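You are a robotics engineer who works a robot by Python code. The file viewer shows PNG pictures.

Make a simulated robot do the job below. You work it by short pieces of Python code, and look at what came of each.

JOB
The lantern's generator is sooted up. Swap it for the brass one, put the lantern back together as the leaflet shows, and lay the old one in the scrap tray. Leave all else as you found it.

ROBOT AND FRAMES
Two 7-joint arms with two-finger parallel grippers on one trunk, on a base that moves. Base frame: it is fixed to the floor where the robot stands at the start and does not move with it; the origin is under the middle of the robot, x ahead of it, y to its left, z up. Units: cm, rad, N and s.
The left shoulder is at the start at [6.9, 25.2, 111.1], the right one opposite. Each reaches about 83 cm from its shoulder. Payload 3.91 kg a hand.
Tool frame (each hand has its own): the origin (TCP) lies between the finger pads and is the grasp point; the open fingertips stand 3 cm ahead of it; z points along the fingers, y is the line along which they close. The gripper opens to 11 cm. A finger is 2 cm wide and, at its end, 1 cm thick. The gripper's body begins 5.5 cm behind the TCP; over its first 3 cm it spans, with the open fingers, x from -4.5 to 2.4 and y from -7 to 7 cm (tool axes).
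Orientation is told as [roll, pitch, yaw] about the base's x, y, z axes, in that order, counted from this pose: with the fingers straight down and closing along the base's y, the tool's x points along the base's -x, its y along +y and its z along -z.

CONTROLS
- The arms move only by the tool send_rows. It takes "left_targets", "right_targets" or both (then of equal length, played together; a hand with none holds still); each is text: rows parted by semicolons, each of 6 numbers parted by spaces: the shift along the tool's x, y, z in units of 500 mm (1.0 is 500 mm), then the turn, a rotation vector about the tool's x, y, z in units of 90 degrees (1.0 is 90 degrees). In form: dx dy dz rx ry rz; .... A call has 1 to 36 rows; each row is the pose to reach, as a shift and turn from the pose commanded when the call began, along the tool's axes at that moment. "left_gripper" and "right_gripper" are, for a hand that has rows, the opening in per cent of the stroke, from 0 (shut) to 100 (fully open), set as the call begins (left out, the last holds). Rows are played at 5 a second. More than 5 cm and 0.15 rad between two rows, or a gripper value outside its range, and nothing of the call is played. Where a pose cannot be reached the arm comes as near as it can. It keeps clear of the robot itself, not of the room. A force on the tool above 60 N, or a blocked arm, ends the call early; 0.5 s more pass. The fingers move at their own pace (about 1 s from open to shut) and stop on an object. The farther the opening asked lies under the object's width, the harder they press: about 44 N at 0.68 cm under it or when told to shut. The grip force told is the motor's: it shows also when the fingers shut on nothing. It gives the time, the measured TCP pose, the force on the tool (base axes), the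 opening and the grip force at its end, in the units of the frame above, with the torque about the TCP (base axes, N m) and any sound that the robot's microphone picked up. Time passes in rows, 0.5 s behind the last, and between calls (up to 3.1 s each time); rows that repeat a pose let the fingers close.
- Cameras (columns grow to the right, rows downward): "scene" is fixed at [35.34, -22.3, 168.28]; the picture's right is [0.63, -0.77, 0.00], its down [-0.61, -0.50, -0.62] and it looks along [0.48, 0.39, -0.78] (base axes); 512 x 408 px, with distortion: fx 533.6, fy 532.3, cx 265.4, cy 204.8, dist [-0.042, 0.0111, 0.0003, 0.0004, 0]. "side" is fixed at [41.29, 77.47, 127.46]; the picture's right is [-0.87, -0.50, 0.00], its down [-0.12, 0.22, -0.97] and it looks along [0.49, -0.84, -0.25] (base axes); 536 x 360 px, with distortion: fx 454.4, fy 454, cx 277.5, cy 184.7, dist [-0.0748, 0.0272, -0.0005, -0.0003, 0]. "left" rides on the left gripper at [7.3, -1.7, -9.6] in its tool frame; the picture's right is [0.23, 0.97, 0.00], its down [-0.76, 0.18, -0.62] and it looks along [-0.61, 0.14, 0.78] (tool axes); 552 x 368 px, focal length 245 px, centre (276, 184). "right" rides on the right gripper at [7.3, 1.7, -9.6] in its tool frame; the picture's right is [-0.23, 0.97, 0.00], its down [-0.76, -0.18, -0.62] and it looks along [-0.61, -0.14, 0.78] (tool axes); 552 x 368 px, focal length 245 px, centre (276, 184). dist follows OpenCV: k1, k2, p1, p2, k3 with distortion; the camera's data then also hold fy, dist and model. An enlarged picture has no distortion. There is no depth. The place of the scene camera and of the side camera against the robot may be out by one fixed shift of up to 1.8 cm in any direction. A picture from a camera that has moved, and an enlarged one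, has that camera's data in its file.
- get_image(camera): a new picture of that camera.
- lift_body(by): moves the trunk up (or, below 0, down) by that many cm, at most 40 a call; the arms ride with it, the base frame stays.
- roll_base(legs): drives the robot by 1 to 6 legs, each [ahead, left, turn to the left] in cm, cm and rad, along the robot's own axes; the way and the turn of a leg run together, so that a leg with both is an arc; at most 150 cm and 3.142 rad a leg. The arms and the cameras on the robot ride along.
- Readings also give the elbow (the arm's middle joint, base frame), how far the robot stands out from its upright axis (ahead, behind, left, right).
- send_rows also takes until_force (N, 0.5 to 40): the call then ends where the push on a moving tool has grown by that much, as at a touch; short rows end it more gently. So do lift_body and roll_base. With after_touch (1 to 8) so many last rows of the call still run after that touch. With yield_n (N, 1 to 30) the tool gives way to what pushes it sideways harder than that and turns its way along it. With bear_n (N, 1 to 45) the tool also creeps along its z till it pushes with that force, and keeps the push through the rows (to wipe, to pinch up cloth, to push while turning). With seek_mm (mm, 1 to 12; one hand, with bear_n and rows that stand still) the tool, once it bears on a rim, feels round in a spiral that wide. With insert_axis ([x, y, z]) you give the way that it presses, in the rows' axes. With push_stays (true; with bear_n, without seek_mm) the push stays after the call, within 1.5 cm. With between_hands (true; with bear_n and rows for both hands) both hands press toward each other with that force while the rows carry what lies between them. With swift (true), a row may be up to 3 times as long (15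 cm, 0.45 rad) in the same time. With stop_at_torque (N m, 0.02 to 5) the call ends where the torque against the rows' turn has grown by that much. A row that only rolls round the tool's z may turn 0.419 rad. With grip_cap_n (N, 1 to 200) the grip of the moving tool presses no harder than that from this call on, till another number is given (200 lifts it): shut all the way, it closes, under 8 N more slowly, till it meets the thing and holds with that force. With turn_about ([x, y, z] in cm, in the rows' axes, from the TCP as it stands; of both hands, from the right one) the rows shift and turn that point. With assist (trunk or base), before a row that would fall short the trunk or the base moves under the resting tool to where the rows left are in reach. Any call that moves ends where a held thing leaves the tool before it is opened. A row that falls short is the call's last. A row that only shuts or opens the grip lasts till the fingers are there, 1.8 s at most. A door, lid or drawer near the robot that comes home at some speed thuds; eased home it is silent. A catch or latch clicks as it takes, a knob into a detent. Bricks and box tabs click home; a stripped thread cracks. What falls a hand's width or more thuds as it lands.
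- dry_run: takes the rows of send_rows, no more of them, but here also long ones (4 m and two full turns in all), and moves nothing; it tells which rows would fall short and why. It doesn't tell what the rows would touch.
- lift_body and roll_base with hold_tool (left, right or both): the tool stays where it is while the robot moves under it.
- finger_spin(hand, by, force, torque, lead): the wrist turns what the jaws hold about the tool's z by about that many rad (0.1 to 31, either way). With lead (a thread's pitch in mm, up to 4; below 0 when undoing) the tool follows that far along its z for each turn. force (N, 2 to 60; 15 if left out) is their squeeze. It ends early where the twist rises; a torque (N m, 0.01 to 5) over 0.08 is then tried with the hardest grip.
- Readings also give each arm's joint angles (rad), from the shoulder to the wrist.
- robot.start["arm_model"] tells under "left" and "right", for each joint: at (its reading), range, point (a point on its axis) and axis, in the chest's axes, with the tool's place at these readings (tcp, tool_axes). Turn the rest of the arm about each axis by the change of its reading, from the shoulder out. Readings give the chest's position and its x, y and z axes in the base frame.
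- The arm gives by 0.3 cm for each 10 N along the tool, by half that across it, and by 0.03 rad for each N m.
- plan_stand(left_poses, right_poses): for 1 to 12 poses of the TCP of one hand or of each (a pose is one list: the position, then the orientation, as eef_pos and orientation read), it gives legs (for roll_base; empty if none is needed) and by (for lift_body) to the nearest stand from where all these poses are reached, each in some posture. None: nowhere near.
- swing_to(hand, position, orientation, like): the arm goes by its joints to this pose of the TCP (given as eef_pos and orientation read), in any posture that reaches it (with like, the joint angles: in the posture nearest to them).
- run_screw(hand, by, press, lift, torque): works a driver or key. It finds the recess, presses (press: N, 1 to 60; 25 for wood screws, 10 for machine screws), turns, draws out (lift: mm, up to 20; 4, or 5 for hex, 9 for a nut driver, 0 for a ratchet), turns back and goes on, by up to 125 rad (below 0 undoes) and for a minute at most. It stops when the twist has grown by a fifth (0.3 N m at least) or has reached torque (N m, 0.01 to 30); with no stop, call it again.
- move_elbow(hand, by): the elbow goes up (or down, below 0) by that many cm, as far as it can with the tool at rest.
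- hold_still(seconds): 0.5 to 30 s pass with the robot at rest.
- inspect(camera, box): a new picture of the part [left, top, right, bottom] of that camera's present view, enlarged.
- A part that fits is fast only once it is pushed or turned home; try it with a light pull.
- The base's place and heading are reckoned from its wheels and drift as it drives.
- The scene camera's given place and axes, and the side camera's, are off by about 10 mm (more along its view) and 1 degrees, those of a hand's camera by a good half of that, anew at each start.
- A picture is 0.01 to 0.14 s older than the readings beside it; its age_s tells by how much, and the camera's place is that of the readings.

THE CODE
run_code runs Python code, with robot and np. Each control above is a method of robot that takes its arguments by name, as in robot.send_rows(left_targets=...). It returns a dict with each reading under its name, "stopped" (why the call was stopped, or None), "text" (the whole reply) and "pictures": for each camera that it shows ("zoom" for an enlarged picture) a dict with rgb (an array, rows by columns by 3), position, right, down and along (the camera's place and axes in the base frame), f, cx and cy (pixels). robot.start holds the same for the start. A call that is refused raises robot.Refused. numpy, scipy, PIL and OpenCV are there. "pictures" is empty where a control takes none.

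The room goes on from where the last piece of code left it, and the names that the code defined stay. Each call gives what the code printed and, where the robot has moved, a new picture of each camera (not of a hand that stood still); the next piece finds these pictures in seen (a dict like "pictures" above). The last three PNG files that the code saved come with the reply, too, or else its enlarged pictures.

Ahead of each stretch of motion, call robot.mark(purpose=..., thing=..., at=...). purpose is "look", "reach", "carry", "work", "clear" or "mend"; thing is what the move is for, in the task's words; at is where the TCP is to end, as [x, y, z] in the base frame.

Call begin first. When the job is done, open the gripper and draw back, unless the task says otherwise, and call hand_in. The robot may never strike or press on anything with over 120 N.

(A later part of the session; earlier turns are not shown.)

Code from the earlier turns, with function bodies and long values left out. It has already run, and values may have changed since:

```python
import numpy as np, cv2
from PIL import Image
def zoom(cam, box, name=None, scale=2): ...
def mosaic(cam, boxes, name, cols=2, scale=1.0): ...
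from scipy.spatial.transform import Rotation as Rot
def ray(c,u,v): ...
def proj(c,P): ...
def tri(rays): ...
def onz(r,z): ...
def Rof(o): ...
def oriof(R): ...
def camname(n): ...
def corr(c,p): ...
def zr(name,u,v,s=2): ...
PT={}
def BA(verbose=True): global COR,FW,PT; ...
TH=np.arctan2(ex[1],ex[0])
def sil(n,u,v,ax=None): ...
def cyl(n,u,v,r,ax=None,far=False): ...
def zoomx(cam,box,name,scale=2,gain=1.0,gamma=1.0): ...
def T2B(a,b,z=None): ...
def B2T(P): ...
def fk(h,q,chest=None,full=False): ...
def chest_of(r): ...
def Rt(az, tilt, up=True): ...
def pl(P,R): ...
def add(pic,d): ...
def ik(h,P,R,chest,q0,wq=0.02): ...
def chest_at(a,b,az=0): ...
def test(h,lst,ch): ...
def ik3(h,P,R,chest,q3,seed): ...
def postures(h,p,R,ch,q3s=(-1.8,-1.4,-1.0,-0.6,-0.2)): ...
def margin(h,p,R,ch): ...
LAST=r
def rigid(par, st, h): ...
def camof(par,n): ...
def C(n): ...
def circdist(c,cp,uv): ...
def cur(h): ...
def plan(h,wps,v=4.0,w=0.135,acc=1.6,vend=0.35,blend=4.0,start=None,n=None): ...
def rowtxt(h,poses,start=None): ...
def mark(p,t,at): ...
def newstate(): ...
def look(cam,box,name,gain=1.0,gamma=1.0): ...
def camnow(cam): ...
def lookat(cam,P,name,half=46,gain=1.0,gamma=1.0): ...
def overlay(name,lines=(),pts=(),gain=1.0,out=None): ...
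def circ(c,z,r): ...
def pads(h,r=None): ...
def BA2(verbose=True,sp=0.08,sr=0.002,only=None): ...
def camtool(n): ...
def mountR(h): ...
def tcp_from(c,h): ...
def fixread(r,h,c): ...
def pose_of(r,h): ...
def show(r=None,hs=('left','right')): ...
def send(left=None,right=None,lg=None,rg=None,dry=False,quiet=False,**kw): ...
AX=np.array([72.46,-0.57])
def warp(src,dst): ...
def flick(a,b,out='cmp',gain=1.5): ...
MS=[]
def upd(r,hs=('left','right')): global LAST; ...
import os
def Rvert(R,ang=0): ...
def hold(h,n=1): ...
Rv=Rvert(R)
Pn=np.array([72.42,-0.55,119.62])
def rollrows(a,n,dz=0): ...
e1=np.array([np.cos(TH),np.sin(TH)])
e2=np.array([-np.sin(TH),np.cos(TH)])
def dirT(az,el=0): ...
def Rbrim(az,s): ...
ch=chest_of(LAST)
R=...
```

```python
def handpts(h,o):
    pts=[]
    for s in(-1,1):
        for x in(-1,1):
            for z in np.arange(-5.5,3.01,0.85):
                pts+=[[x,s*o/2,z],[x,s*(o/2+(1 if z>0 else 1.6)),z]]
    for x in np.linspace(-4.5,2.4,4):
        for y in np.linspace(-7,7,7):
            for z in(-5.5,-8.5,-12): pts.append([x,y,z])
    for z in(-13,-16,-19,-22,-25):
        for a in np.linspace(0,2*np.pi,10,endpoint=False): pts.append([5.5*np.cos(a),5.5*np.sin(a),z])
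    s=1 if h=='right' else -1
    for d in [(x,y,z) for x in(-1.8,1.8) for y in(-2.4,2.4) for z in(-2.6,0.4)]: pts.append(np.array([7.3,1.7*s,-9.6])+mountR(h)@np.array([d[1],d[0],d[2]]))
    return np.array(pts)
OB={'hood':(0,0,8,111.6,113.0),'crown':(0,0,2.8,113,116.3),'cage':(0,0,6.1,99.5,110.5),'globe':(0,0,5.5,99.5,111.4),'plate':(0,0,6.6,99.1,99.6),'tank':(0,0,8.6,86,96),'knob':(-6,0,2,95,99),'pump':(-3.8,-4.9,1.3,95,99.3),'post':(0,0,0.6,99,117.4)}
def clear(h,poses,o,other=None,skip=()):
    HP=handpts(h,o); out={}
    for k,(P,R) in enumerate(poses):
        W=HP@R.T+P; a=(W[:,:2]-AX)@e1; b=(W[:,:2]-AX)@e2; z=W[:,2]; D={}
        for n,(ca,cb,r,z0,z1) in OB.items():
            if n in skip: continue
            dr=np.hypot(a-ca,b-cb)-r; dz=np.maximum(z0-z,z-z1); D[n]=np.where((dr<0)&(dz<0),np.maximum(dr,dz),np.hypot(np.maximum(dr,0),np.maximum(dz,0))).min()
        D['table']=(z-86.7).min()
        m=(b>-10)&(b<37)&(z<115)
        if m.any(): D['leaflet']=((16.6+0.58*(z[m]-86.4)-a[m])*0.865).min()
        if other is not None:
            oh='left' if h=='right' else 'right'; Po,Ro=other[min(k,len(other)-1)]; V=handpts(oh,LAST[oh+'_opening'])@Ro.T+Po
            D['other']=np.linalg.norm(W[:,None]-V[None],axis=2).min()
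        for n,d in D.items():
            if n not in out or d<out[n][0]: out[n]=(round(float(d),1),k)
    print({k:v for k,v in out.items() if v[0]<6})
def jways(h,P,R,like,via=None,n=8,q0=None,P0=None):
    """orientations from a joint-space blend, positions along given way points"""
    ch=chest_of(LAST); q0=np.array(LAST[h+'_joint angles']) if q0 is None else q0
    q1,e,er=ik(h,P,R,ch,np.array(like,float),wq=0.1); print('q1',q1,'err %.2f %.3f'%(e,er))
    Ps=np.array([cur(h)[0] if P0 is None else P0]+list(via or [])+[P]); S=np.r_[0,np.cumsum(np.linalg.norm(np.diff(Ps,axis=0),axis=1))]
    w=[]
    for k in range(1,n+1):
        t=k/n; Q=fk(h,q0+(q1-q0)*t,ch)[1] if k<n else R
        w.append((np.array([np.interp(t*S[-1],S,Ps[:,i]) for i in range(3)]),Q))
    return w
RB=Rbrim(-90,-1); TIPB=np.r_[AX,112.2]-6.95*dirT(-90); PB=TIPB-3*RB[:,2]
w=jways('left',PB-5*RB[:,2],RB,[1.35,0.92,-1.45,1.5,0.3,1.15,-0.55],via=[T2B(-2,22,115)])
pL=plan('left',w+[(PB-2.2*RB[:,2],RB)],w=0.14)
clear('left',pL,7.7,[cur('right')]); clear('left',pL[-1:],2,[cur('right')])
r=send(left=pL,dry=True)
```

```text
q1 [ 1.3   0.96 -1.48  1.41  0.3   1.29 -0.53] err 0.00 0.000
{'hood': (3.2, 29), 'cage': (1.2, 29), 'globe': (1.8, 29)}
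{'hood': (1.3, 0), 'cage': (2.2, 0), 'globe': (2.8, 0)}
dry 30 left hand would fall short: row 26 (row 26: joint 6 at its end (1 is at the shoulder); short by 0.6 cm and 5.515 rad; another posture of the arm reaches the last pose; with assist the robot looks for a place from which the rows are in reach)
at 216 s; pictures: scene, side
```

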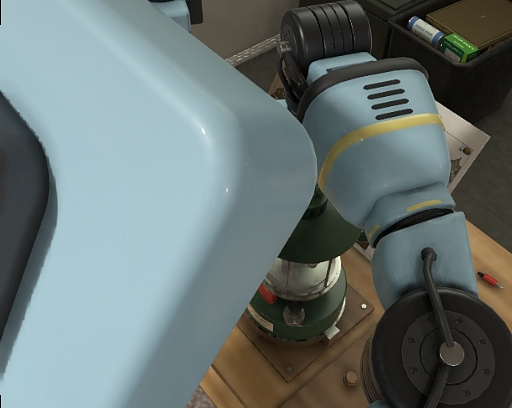

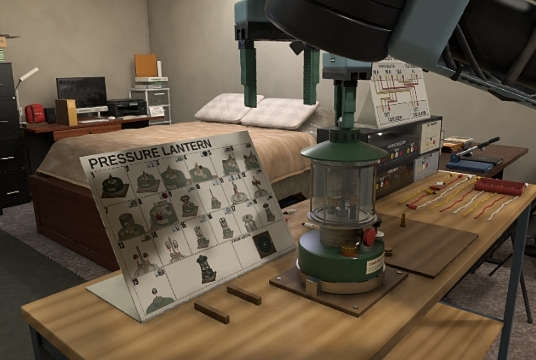

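```python
def rowtxt(h,poses,start=None):
    P0,Q0=start or cur(h); prev=np.zeros(3); out=[]; mx=0
    for P,Q in poses:
        rv=Rot.from_matrix(Q0.T@Q).as_rotvec(); a=np.linalg.norm(rv)
        if a>1e-6:
            alt=rv*(1-2*np.pi/a)
            if np.linalg.norm(alt-prev)<np.linalg.norm(rv-prev): rv=alt
        mx=max(mx,np.linalg.norm(rv-prev)); prev=rv
        out.append(' '.join('%.5f'%x for x in np.r_[Q0.T@(P-P0)/50,rv/(np.pi/2)]))
    if mx>0.149: print('largest rotvec step',mx)
    return '; '.join(out)
r=send(left=pL,dry=True)
```

```text
largest rotvec step 0.16272842924846334
dry 30 every row is in reach
at 216 s; pictures: scene, side
```

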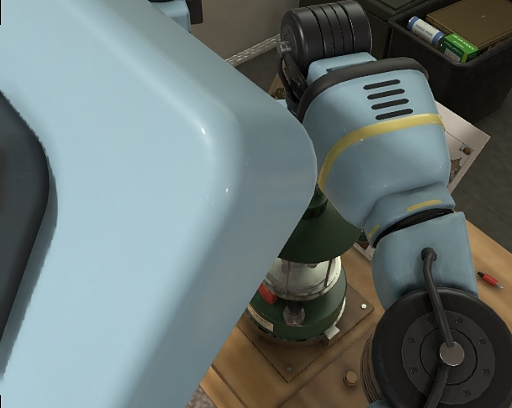

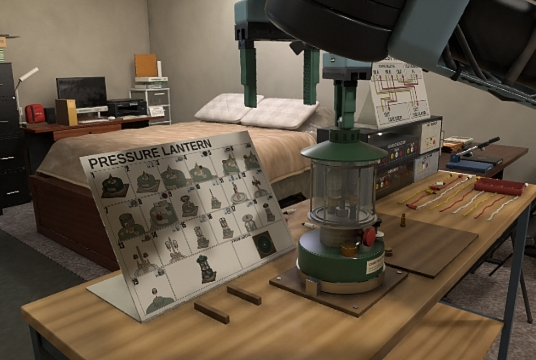

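```python
pL=plan('left',w+[(PB-2.2*RB[:,2],RB)],w=0.124); print(len(pL))
p,R=cur('right'); pr=[(p,R@Rot.from_rotvec([0,0,0.15*min(k/5,1)]).as_matrix()) for k in range(1,len(pL)+1)]
mark('mend','lantern hood',PB)
send(left=pL,right=pr,lg=16)
lookat('left',TIPB+[0,0,0],'lB',half=100,gain=1.5)
lookat('side',TIPB,'sdB2',gain=1.5)
```

```text
33
t 222.8 stopped: None chest [24.05, -0.78, 124.18] base [23.78, -0.11, -0.16]
left T [ -0.08  11.85 110.28] B [ 74.27  11.14 110.28] z [-0.147, -0.918, 0.368] y [0.061, 0.362, 0.93] F [0.2, -1.4, -0.6] M [-0.01, -0.01, 0.02] open 1.74 grip 0.2 q [ 1.57  0.92 -1.86  1.47  0.53  1.27 -0.7 ]
right T [ -0.02   0.07 119.53] B [ 72.46  -0.5  119.53] z [-0.004, -0.007, -1.0] y [0.62, -0.785, 0.003] F [1.3, -2.4, 0.4] M [0.04, -0.03, 0.04] open 2.25 grip 44.1 q [ 2.04 -0.12 -1.45  1.03 -1.42  1.78  0.35]
at 223 s; pictures: scene, right, left, side, lB.png, sdB2.png
```

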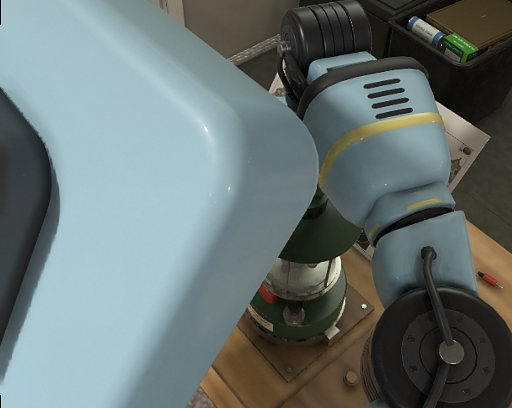

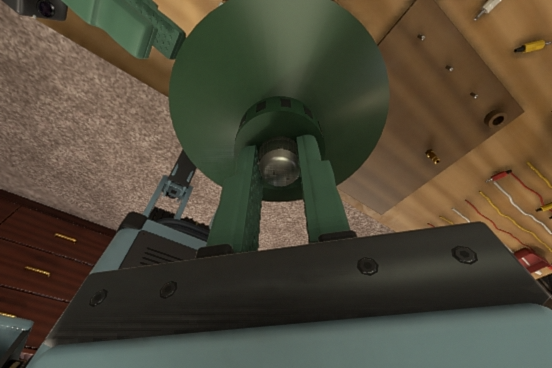

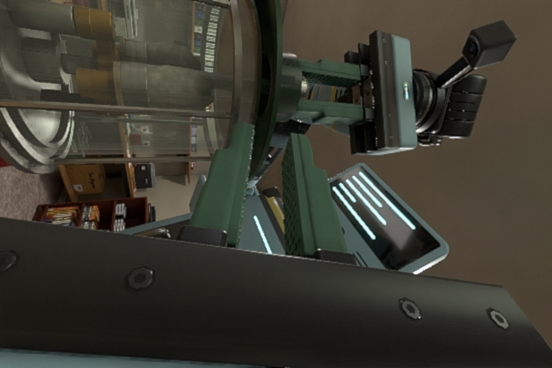

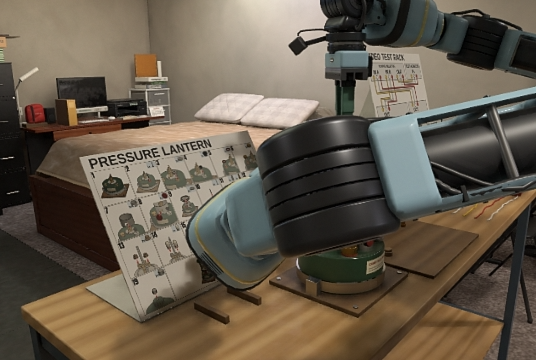

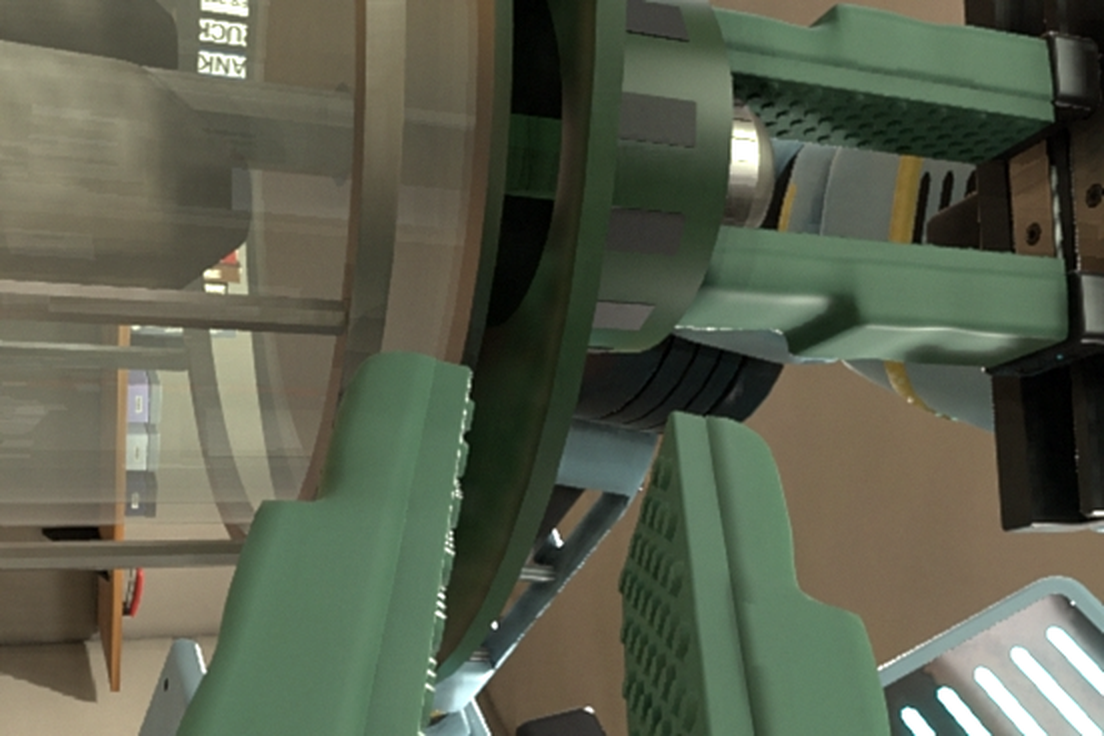

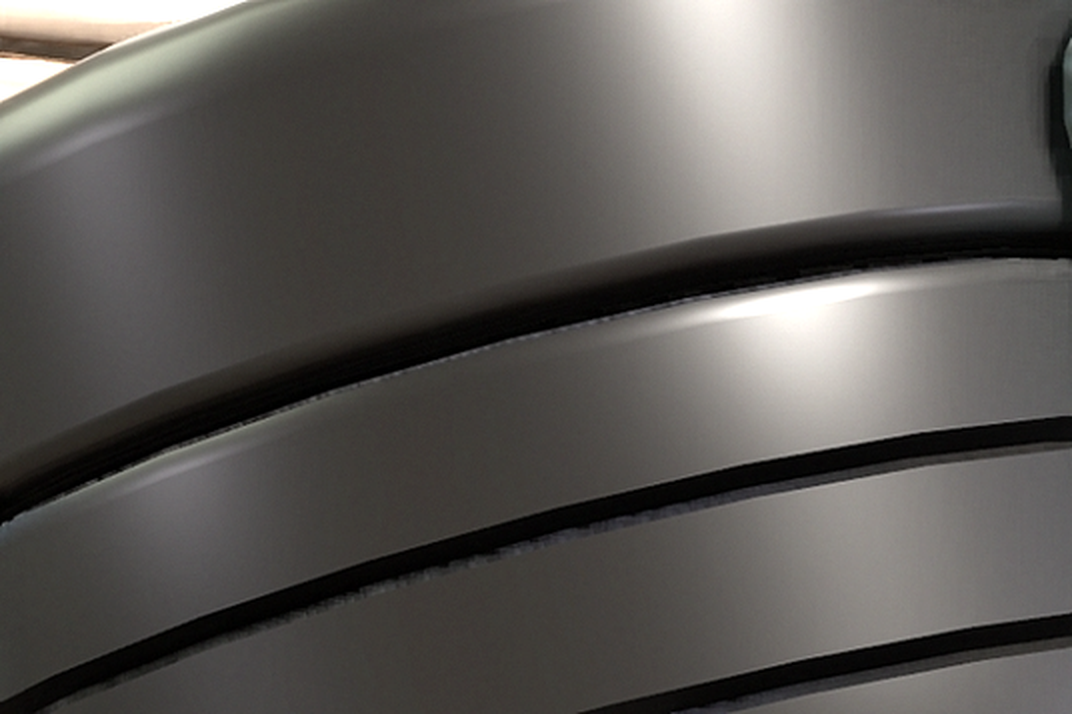

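```python
A0=np.array([72.49,-0.58])
overlay('lB',[circ(A0,111.92,8.0),circ(A0,111.62,8.0),circ(A0,110.55,6.1),circ(A0,110.1,6.1),circ(A0,116.27,2.8)]+pads('left'),gain=1.5)
look('left',[0,0,150,100],'lPost',gain=1.5)
```

```text
at 223 s; pictures: lB.png, lPost.png
```

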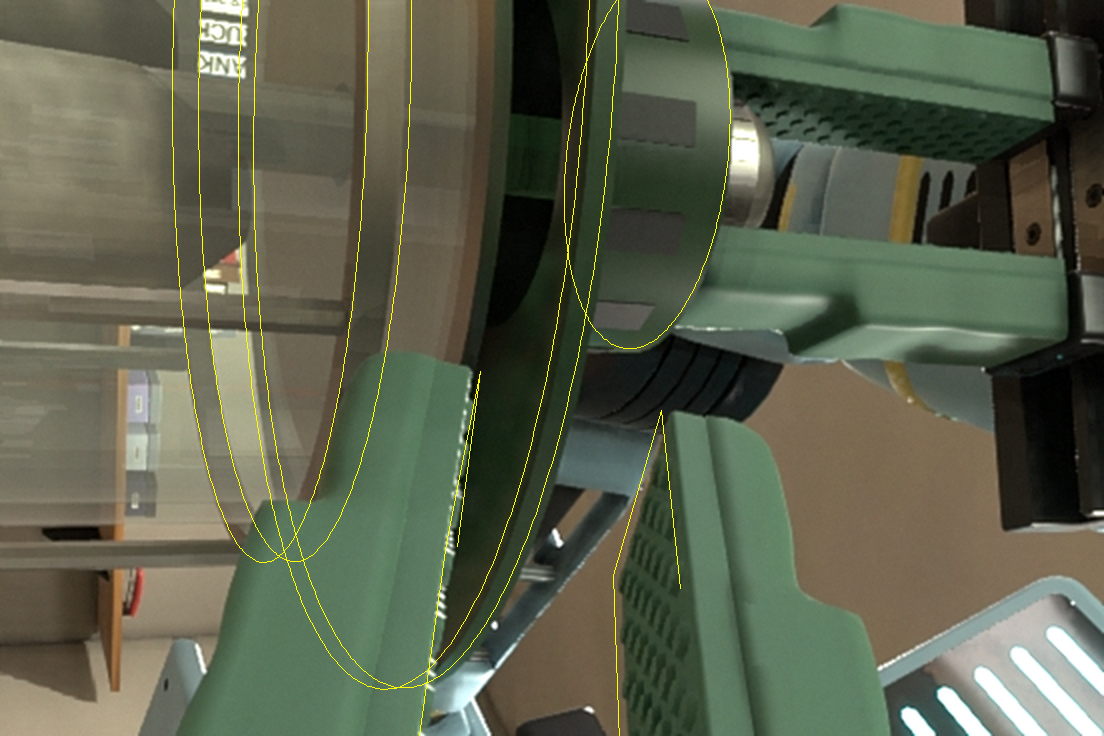

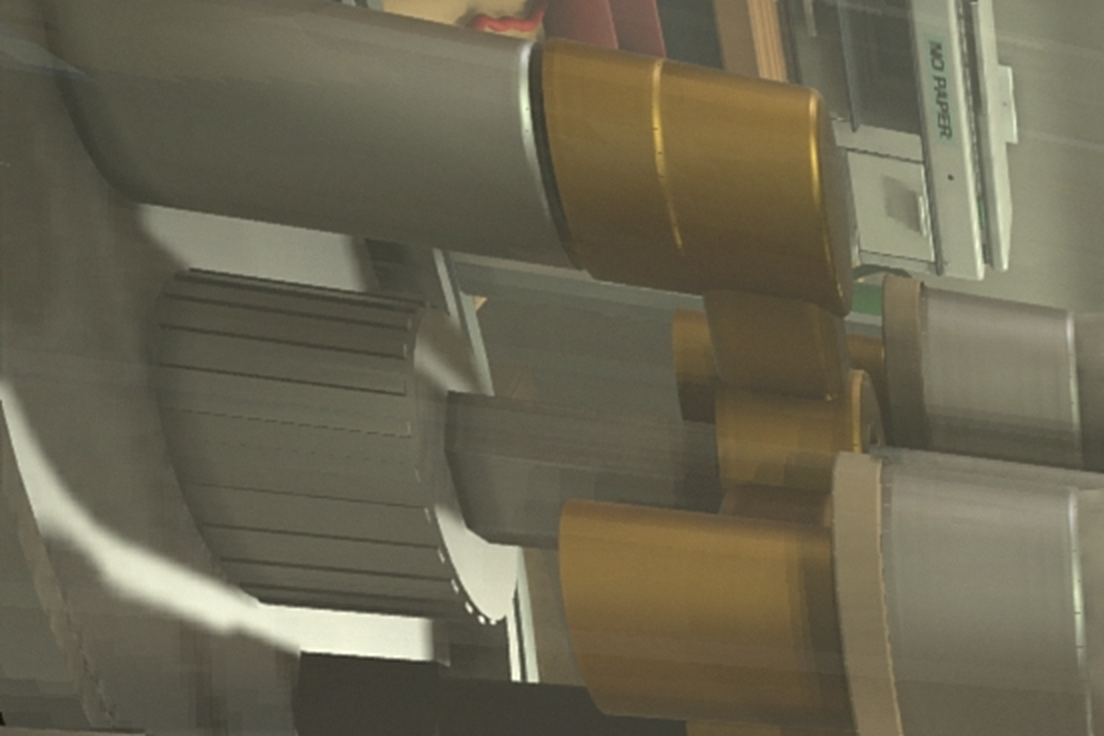

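```python
PB2=PB-0.15*RB[:,2]+[0,0,0.05]
mark('mend','lantern hood',PB2)
send(left=plan('left',[(PB2,RB)],v=1.0),lg=11,until_force=8)
if LAST['stopped'] is None: send(left=hold('left',2),lg=0,grip_cap_n=30)
show(hs=['right'])
look('left',[0,0,150,100],'lPost1',gain=1.5); os.remove('lPost1.png')
lookat('left',TIPB,'lB2',half=100,gain=1.5)
```

```text
t 224.2 stopped: None chest [24.08, -0.82, 124.24] base [23.78, -0.11, -0.16]
left T [ -0.05   9.74 111.03] B [ 73.97   9.05 111.03] z [-0.152, -0.92, 0.362] y [0.056, 0.357, 0.932] F [0.1, -0.2, 0.1] M [-0.04, 0.0, 0.02] open 1.16 grip 0.0 q [ 1.6   0.9  -1.88  1.5   0.56  1.23 -0.71]
t 225.7 stopped: None chest [24.09, -0.83, 124.24] base [23.78, -0.11, -0.16]
left T [ -0.06   9.76 110.98] B [ 73.95   9.08 110.98] z [-0.151, -0.921, 0.36] y [0.057, 0.355, 0.933] F [0.4, -1.3, -0.7] M [0.16, -0.15, -0.02] open 0.41 grip 27.4 q [ 1.6   0.9  -1.88  1.5   0.55  1.23 -0.71]
['left_mean force: [-0.2, -0.56, -0.37]', 'right_mean force: [1.63, -2.5, 0.07]']
t 225.7 stopped: None chest [24.09, -0.83, 124.24] base [23.78, -0.11, -0.16]
right T [ -0.01   0.07 119.53] B [ 72.46  -0.5  119.53] z [-0.004, -0.007, -1.0] y [0.619, -0.785, 0.003] F [-0.3, -2.0, 0.3] M [0.01, 0.0, 0.04] open 2.25 grip 44.1 q [ 2.04 -0.12 -1.45  1.03 -1.41  1.78  0.35]
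['left_mean force: [-0.2, -0.56, -0.37]', 'right_mean force: [1.63, -2.5, 0.07]']
at 226 s; pictures: scene, left, side, lB2.png
```

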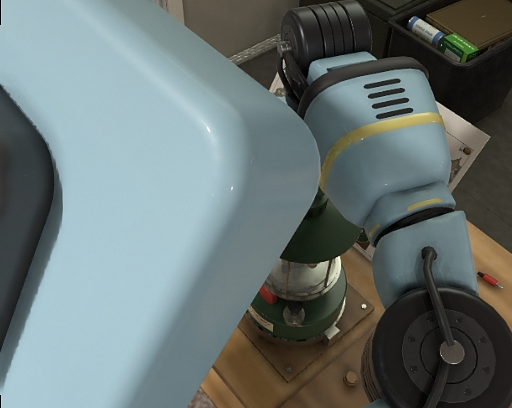

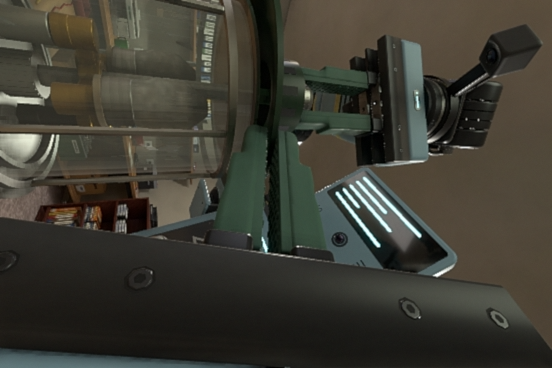

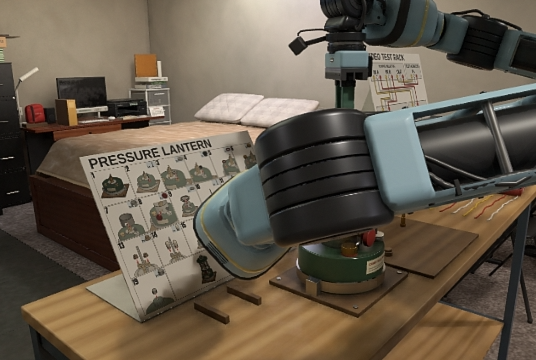

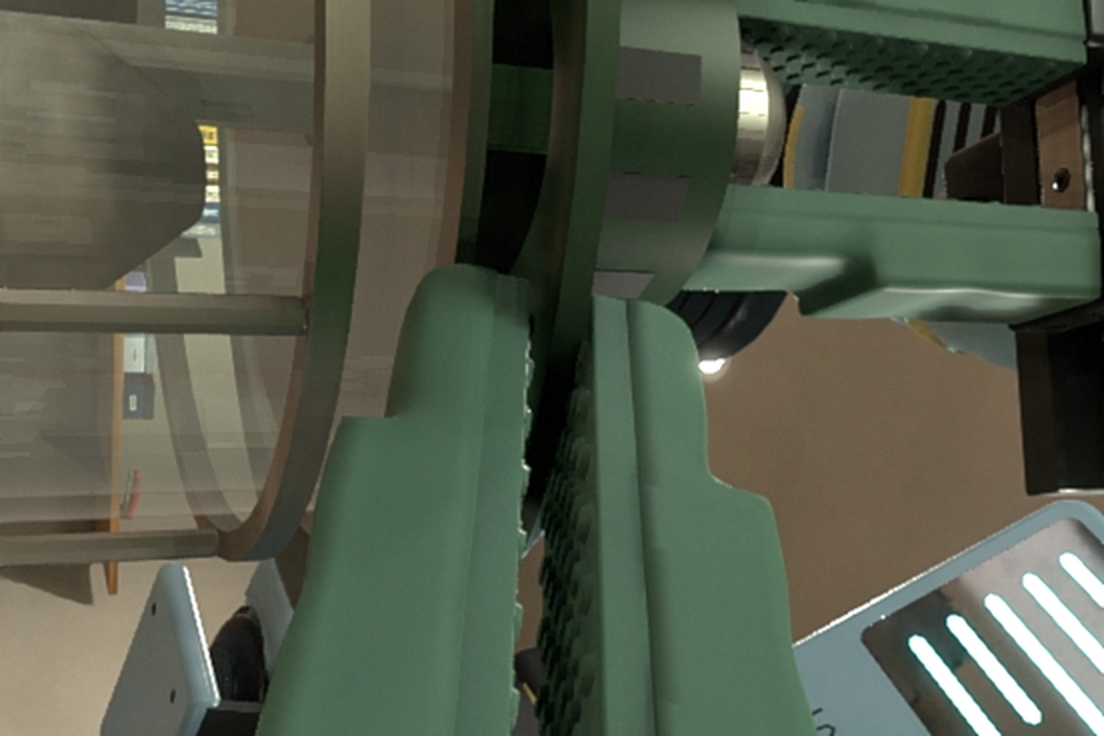

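```python
mark('work','lantern top nut',cur('right')[0])
upd(robot.send_rows(right_targets=rollrows(-0.3,6),stop_at_torque=0.8)); show()
look('left',[0,0,150,100],'lPost2',gain=1.5); flick('lPost1','lPost2','cmp',2); os.remove('lPost2.png')
lookat('left',TIPB,'lB3',half=100,gain=1.5); flick('lB2','lB3','cmp2',2); os.remove('lB3.png')
```

```text
t 228.2 stopped: None chest [23.92, -0.66, 124.21] base [23.78, -0.11, -0.16]
left T [ -0.22   9.86 111.03] B [ 73.82   9.2  111.03] z [-0.147, -0.921, 0.36] y [0.055, 0.356, 0.933] F [-2.3, -1.0, 0.1] M [0.15, -0.15, 0.16] open 0.42 grip 26.8 q [ 1.6   0.91 -1.88  1.51  0.56  1.22 -0.72]
right T [ -0.     0.02 119.53] B [ 72.46  -0.55 119.53] z [0.001, -0.003, -1.0] y [0.814, -0.58, 0.002] F [-0.4, 0.8, 0.2] M [0.02, 0.01, -0.48] open 2.37 grip 44.2 q [ 2.03 -0.12 -1.44  1.03 -1.43  1.78  0.06]
at 228 s; pictures: scene, right, side, cmp.png, cmp2.png
```

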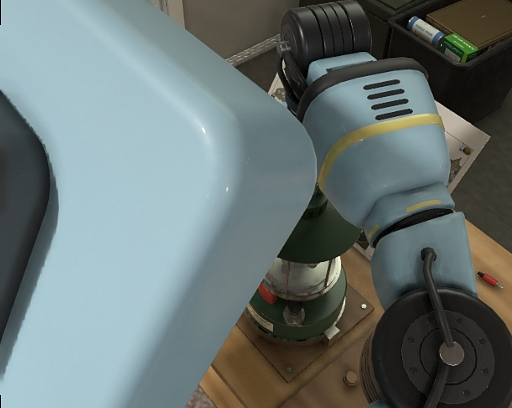

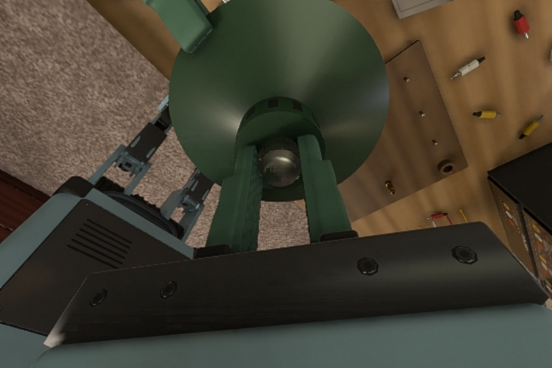

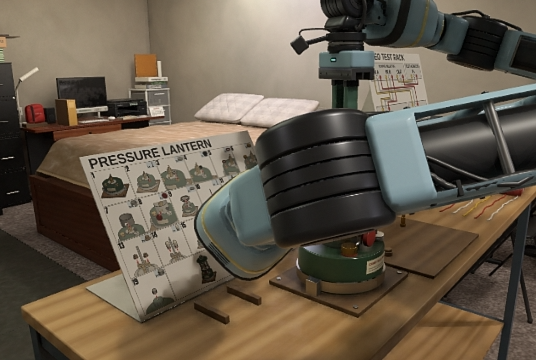

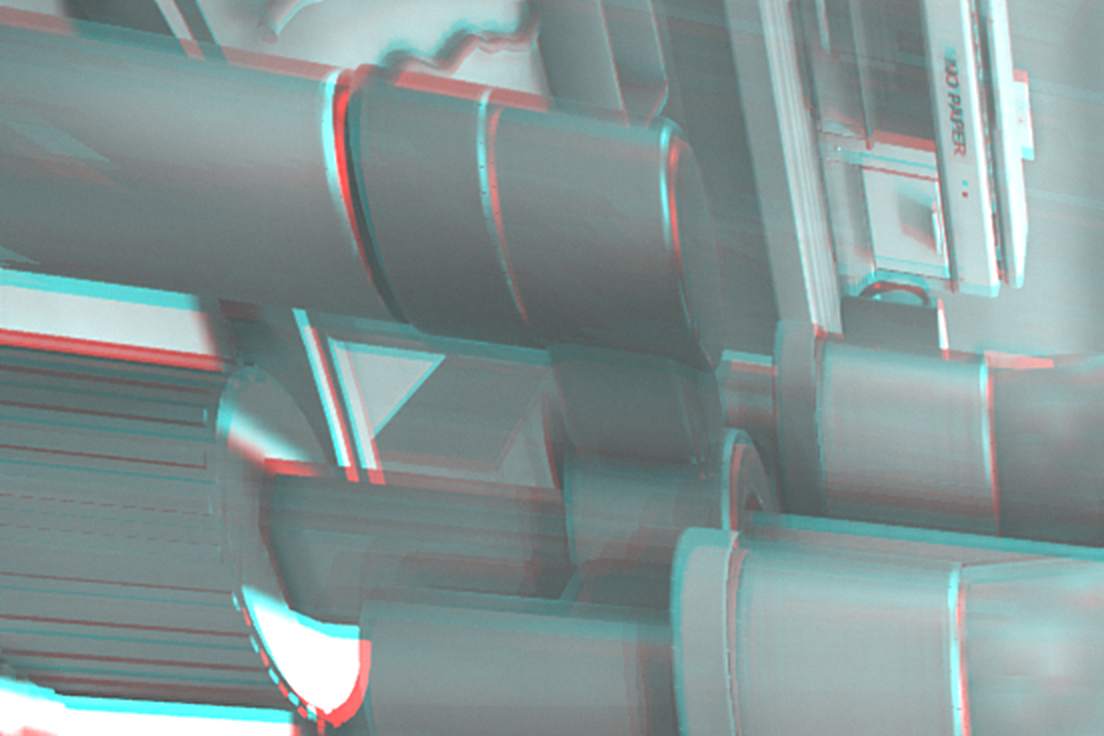

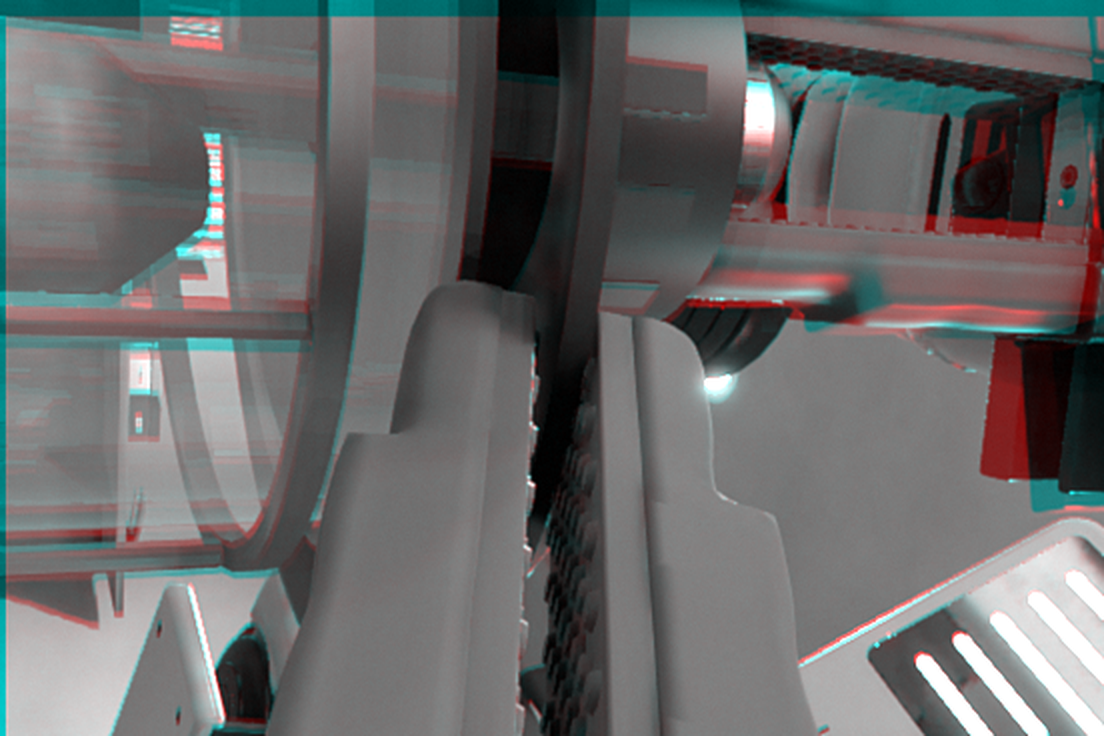

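```python
look('right',[233,125,325,187],'rK1',gain=2.5)
upd(robot.send_rows(right_targets=rollrows(-0.12,3),stop_at_torque=0.5)); show()
look('right',[233,125,325,187],'rK2',gain=2.5); flick('rK1','rK2','cmp',3)
```

```text
t 229.0 stopped: None chest [23.93, -0.66, 124.21] base [23.78, -0.1, -0.16]
left T [ -0.22   9.85 111.04] B [ 73.81   9.19 111.04] z [-0.147, -0.921, 0.36] y [0.055, 0.356, 0.933] F [-2.2, -2.4, -0.9] M [0.12, -0.09, 0.16] open 0.42 grip 27.6 q [ 1.6   0.91 -1.88  1.51  0.56  1.22 -0.72]
right T [ -0.08   0.11 119.5 ] B [ 72.39  -0.45 119.5 ] z [-0.001, -0.002, -1.0] y [0.877, -0.48, 0.0] F [-0.6, 0.5, -0.6] M [-0.01, 0.0, -0.32] open 2.37 grip 44.2 q [ 2.03 -0.12 -1.43  1.03 -1.43  1.78 -0.06]
at 229 s; pictures: scene, right, side, rK1.png, rK2.png, cmp.png
```

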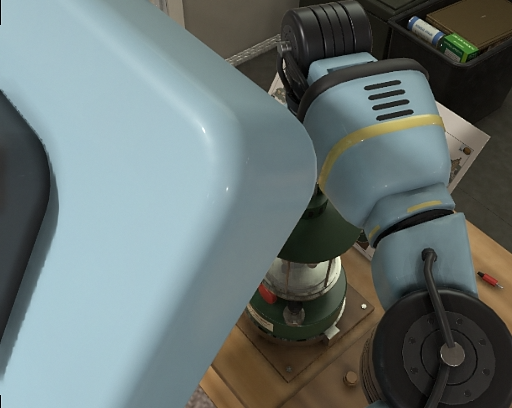

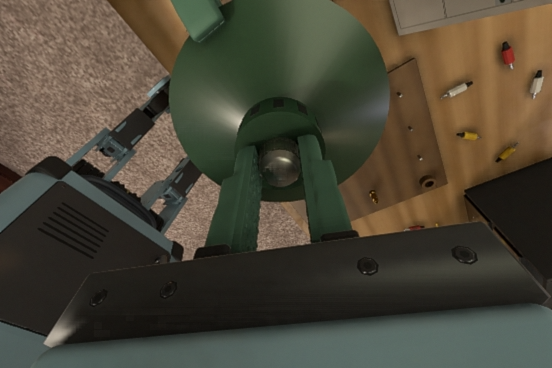

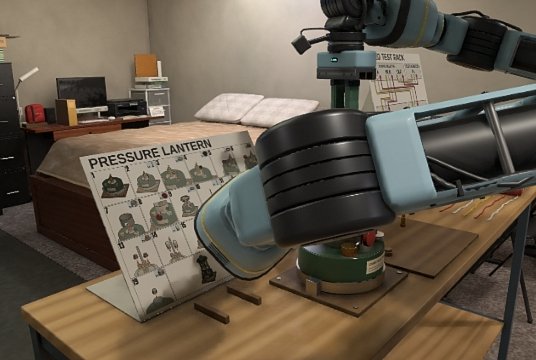

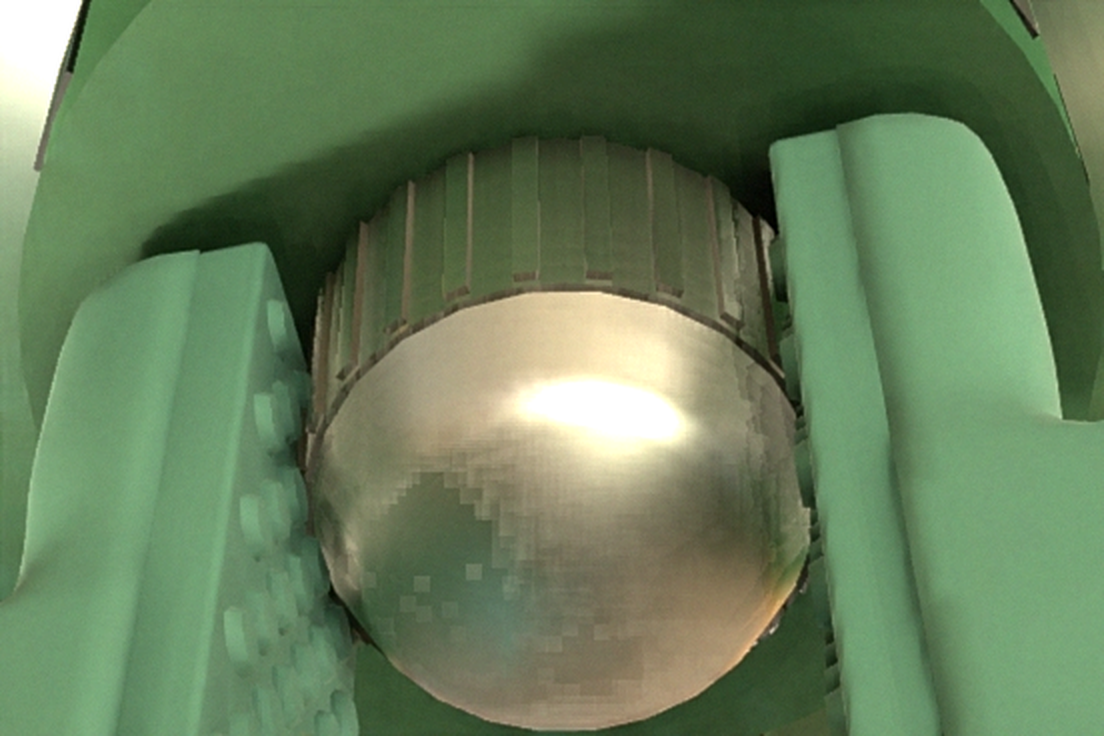

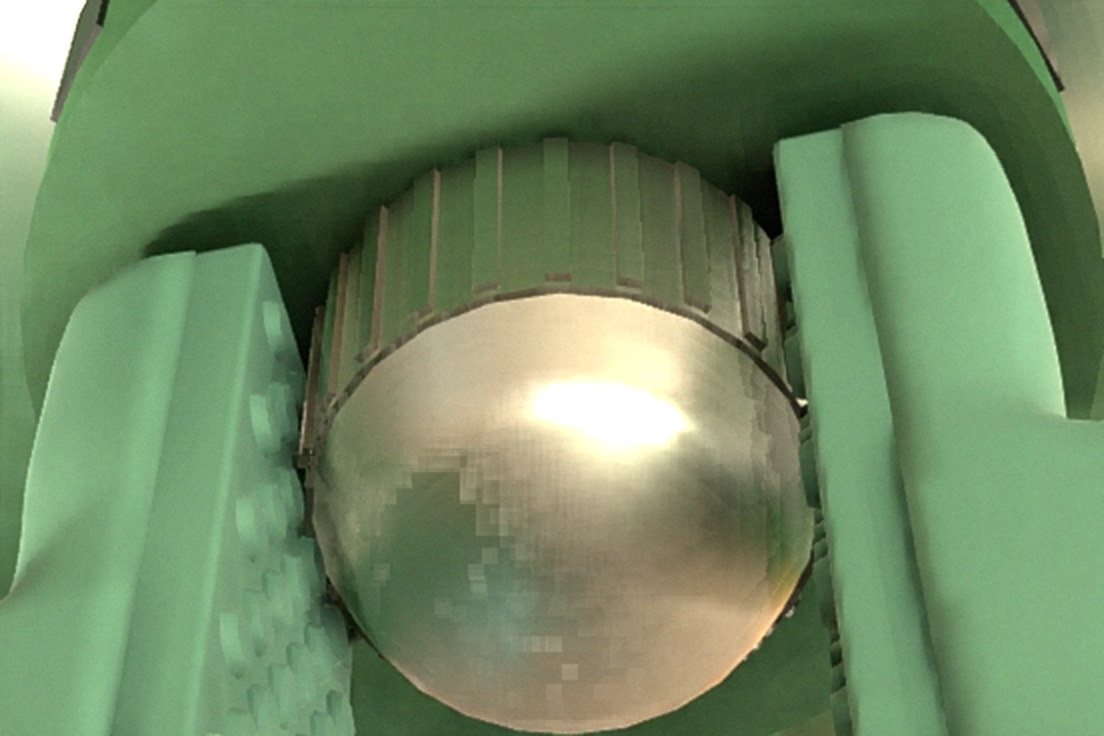

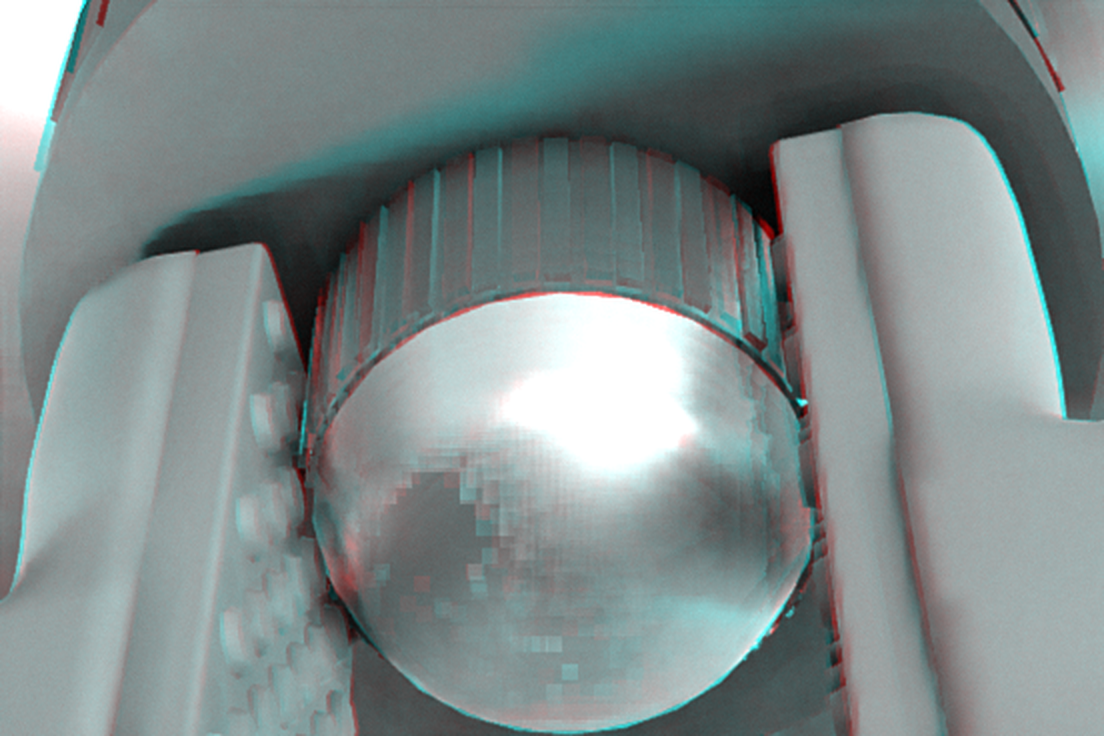

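```python
def zoomc(cam,box,crop,name,k=4,gain=1.4):
    z=zoom(cam,box); x0,y0,x1,y1=crop; im=Image.fromarray(np.clip(z['rgb'][y0:y1,x0:x1]*gain,0,255).astype(np.uint8)); return im.resize((im.width*k,im.height*k),Image.BICUBIC)
ims=[zoomc('side',[125,262,215,322],(130,140,260,270),'x'),zoomc('side',[130,150,220,210],(170,100,300,230),'x'),zoomc('side',[115,228,205,288],(260,30,390,160),'x'),zoomc('side',[168,145,258,205],(120,90,250,220),'x')]
M=Image.new('RGB',(1040,1040))
for i,im in enumerate(ims): M.paste(im,((i%2)*520,(i//2)*520))
M.save('leaf.png')
```

```text
at 229 s; pictures: leaf.png
```

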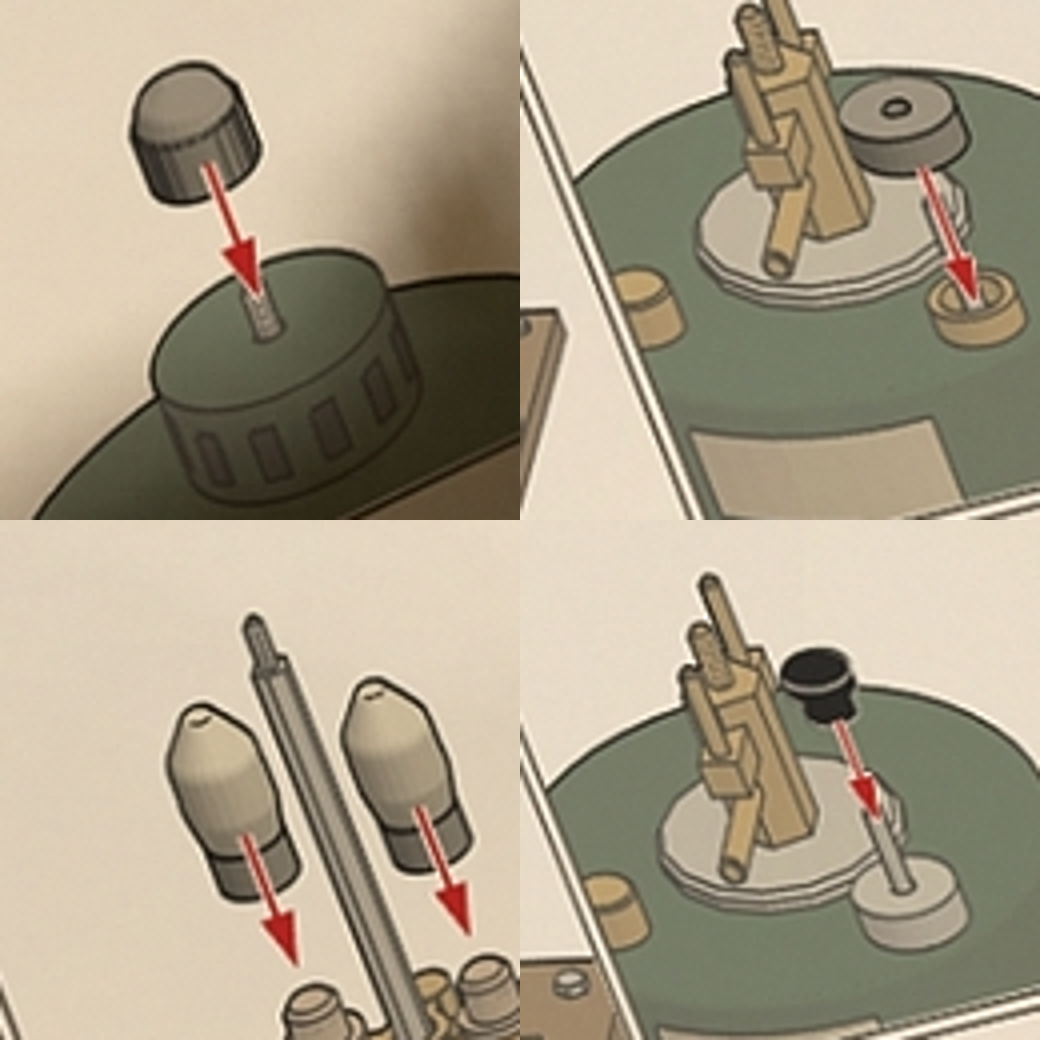

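```python
look('right',[225,85,345,165],'rK3',gain=2.5)
overlay('rN1',[],gain=2.5,out='t1')
def azi(n,u,v,z,c):
    P=onz(zr(n,u,v),z); return np.array([np.degrees(np.arctan2(P[1]-c[1],P[0]-c[0])),np.hypot(*(P[:2]-c))])
for n,pts in [('rN1',[(557,234),(367,378),(721,357)]),('rK1',[(525,276),(598,276),(457,290),(669,290)]),('rK2',[(557,277),(486,286),(629,281)])]:
    print(n,[azi(n,u,v,117.66,A0) for u,v in pts])
print([(k,np.degrees(np.arctan2(*(PT[k][:2]-A0)[::-1])).round(1),PT[k][2].round(2)) for k in PT if k.startswith('sl')])
```

```text
rN1 [array([113.81,   1.26]), array([-159.67,    1.37]), array([35.76,  1.21])]
rK1 [array([51.89,  1.15]), array([35.24,  1.14]), array([67.59,  1.18]), array([18.57,  1.16])]
rK2 [array([57.03,  1.19]), array([72.33,  1.24]), array([41.12,  1.17])]
[('sl171', np.float64(170.6), np.float64(115.11)), ('sl201', np.float64(-159.4), np.float64(115.1)), ('sl231', np.float64(-129.7), np.float64(115.1)), ('sl261', np.float64(-99.9), np.float64(115.09)), ('sl81', np.float64(80.5), np.float64(115.09)), ('sl51', np.float64(51.0), np.float64(115.08))]
at 229 s; pictures: rK3.png, t1.png
```

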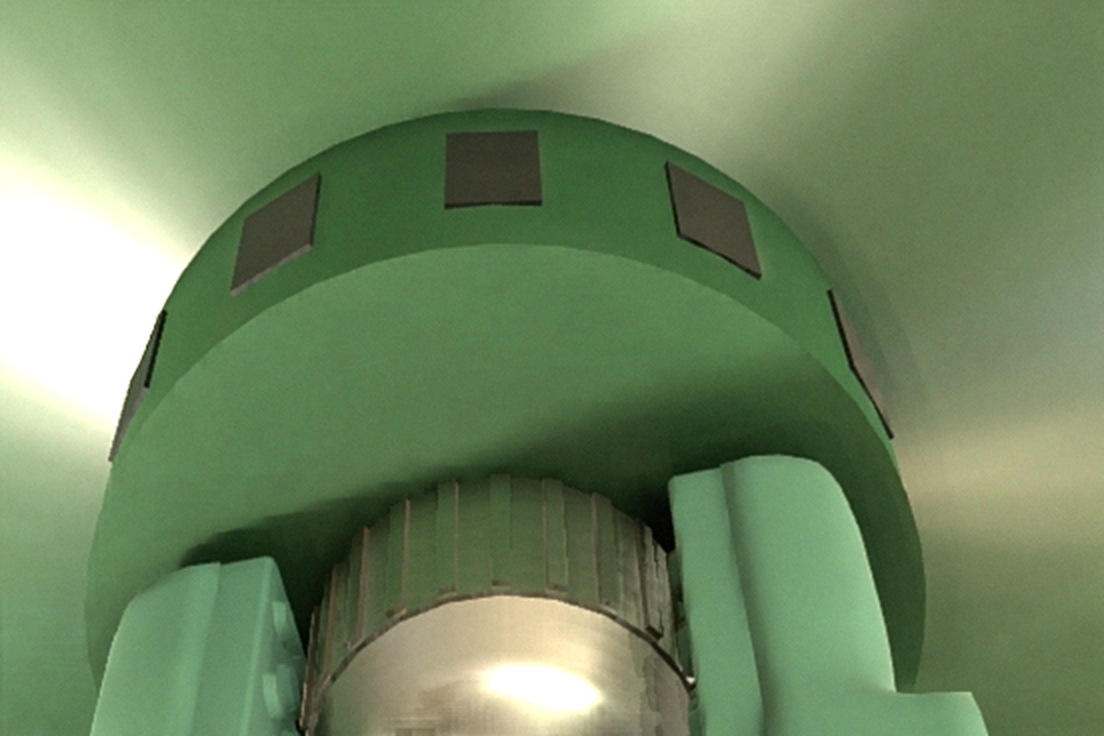

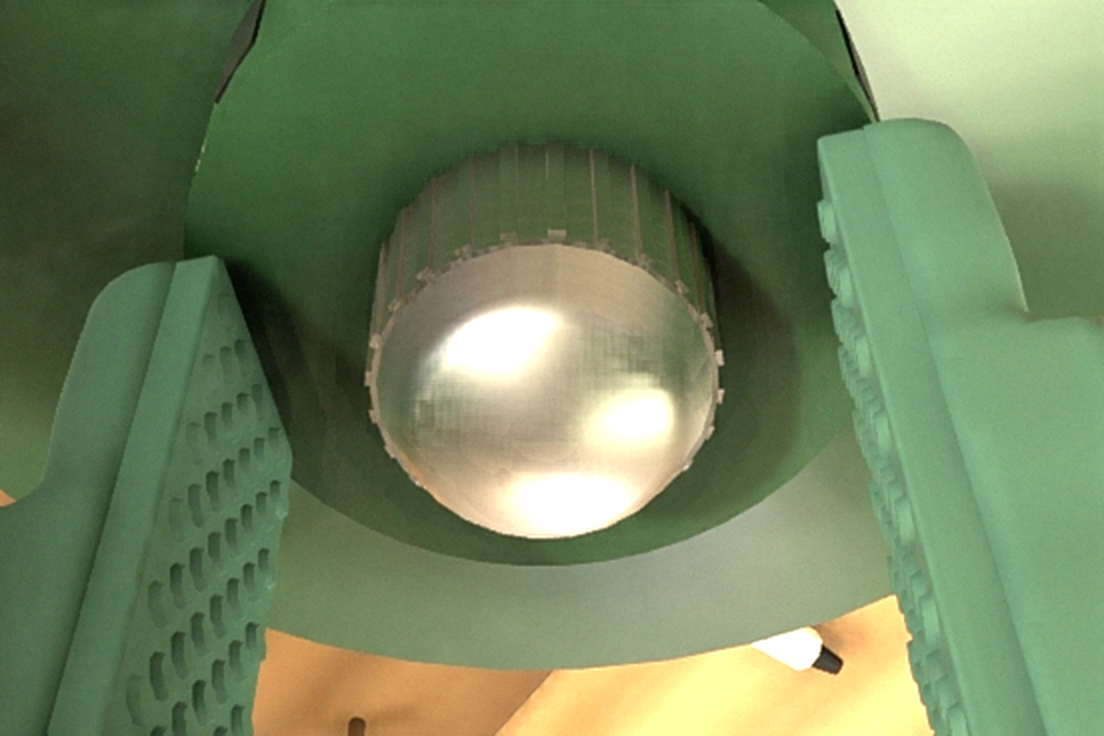

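```python
def axM(r,h):
    p=pose_of(r,h)[0][:2]-A0; F=r[h+'_contact_force']; return (p[0]*F[1]-p[1]*F[0])/100+r[h+'_wrist_torque'][2]
def yawof(h): x=cur(h)[1][:,0]; return np.arctan2(x[1],x[0])
mark('work','lantern top nut',cur('right')[0])
for i in range(7):
    upd(robot.send_rows(right_targets=rollrows(-0.08,1),stop_at_torque=0.9))
    print(i,LAST['time_s'],'yaw %.3f'%yawof('right'),'open',LAST['right_opening'],'Mr',LAST['right_wrist_torque'],'Fr',LAST['right_contact_force'],'Mleft %.2f'%axM(LAST,'left'),LAST['stopped'])
    if LAST['stopped']: break
look('right',[225,85,345,165],'rK4',gain=2.5)
```

```text
0 229.6 yaw 1.156 open 2.37 Mr [-0.03, 0.03, -0.24] Fr [-0.8, -1.2, -0.2] Mleft 0.38 None
1 230.5 yaw 1.237 open 2.4 Mr [0.03, 0.01, -0.11] Fr [-1.0, 0.8, 0.4] Mleft 0.27 None
2 231.1 yaw 1.326 open 2.35 Mr [0.06, 0.05, -0.09] Fr [-2.3, 1.3, -3.4] Mleft 0.10 None
3 231.5 yaw 1.403 open 2.33 Mr [0.11, 0.13, -0.01] Fr [-1.2, 1.5, 1.1] Mleft 0.06 None
4 232.1 yaw 1.480 open 2.28 Mr [0.05, 0.01, -0.06] Fr [-2.0, 1.7, -0.5] Mleft 0.02 None
5 232.6 yaw 1.554 open 2.28 Mr [-0.02, 0.02, -0.45] Fr [-4.2, 1.5, -1.7] Mleft 0.27 None
6 233.1 yaw 1.629 open 2.33 Mr [0.0, 0.05, -0.44] Fr [-4.1, 1.1, -0.6] Mleft 0.39 None
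at 233 s; pictures: scene, right, side, rK4.png
```

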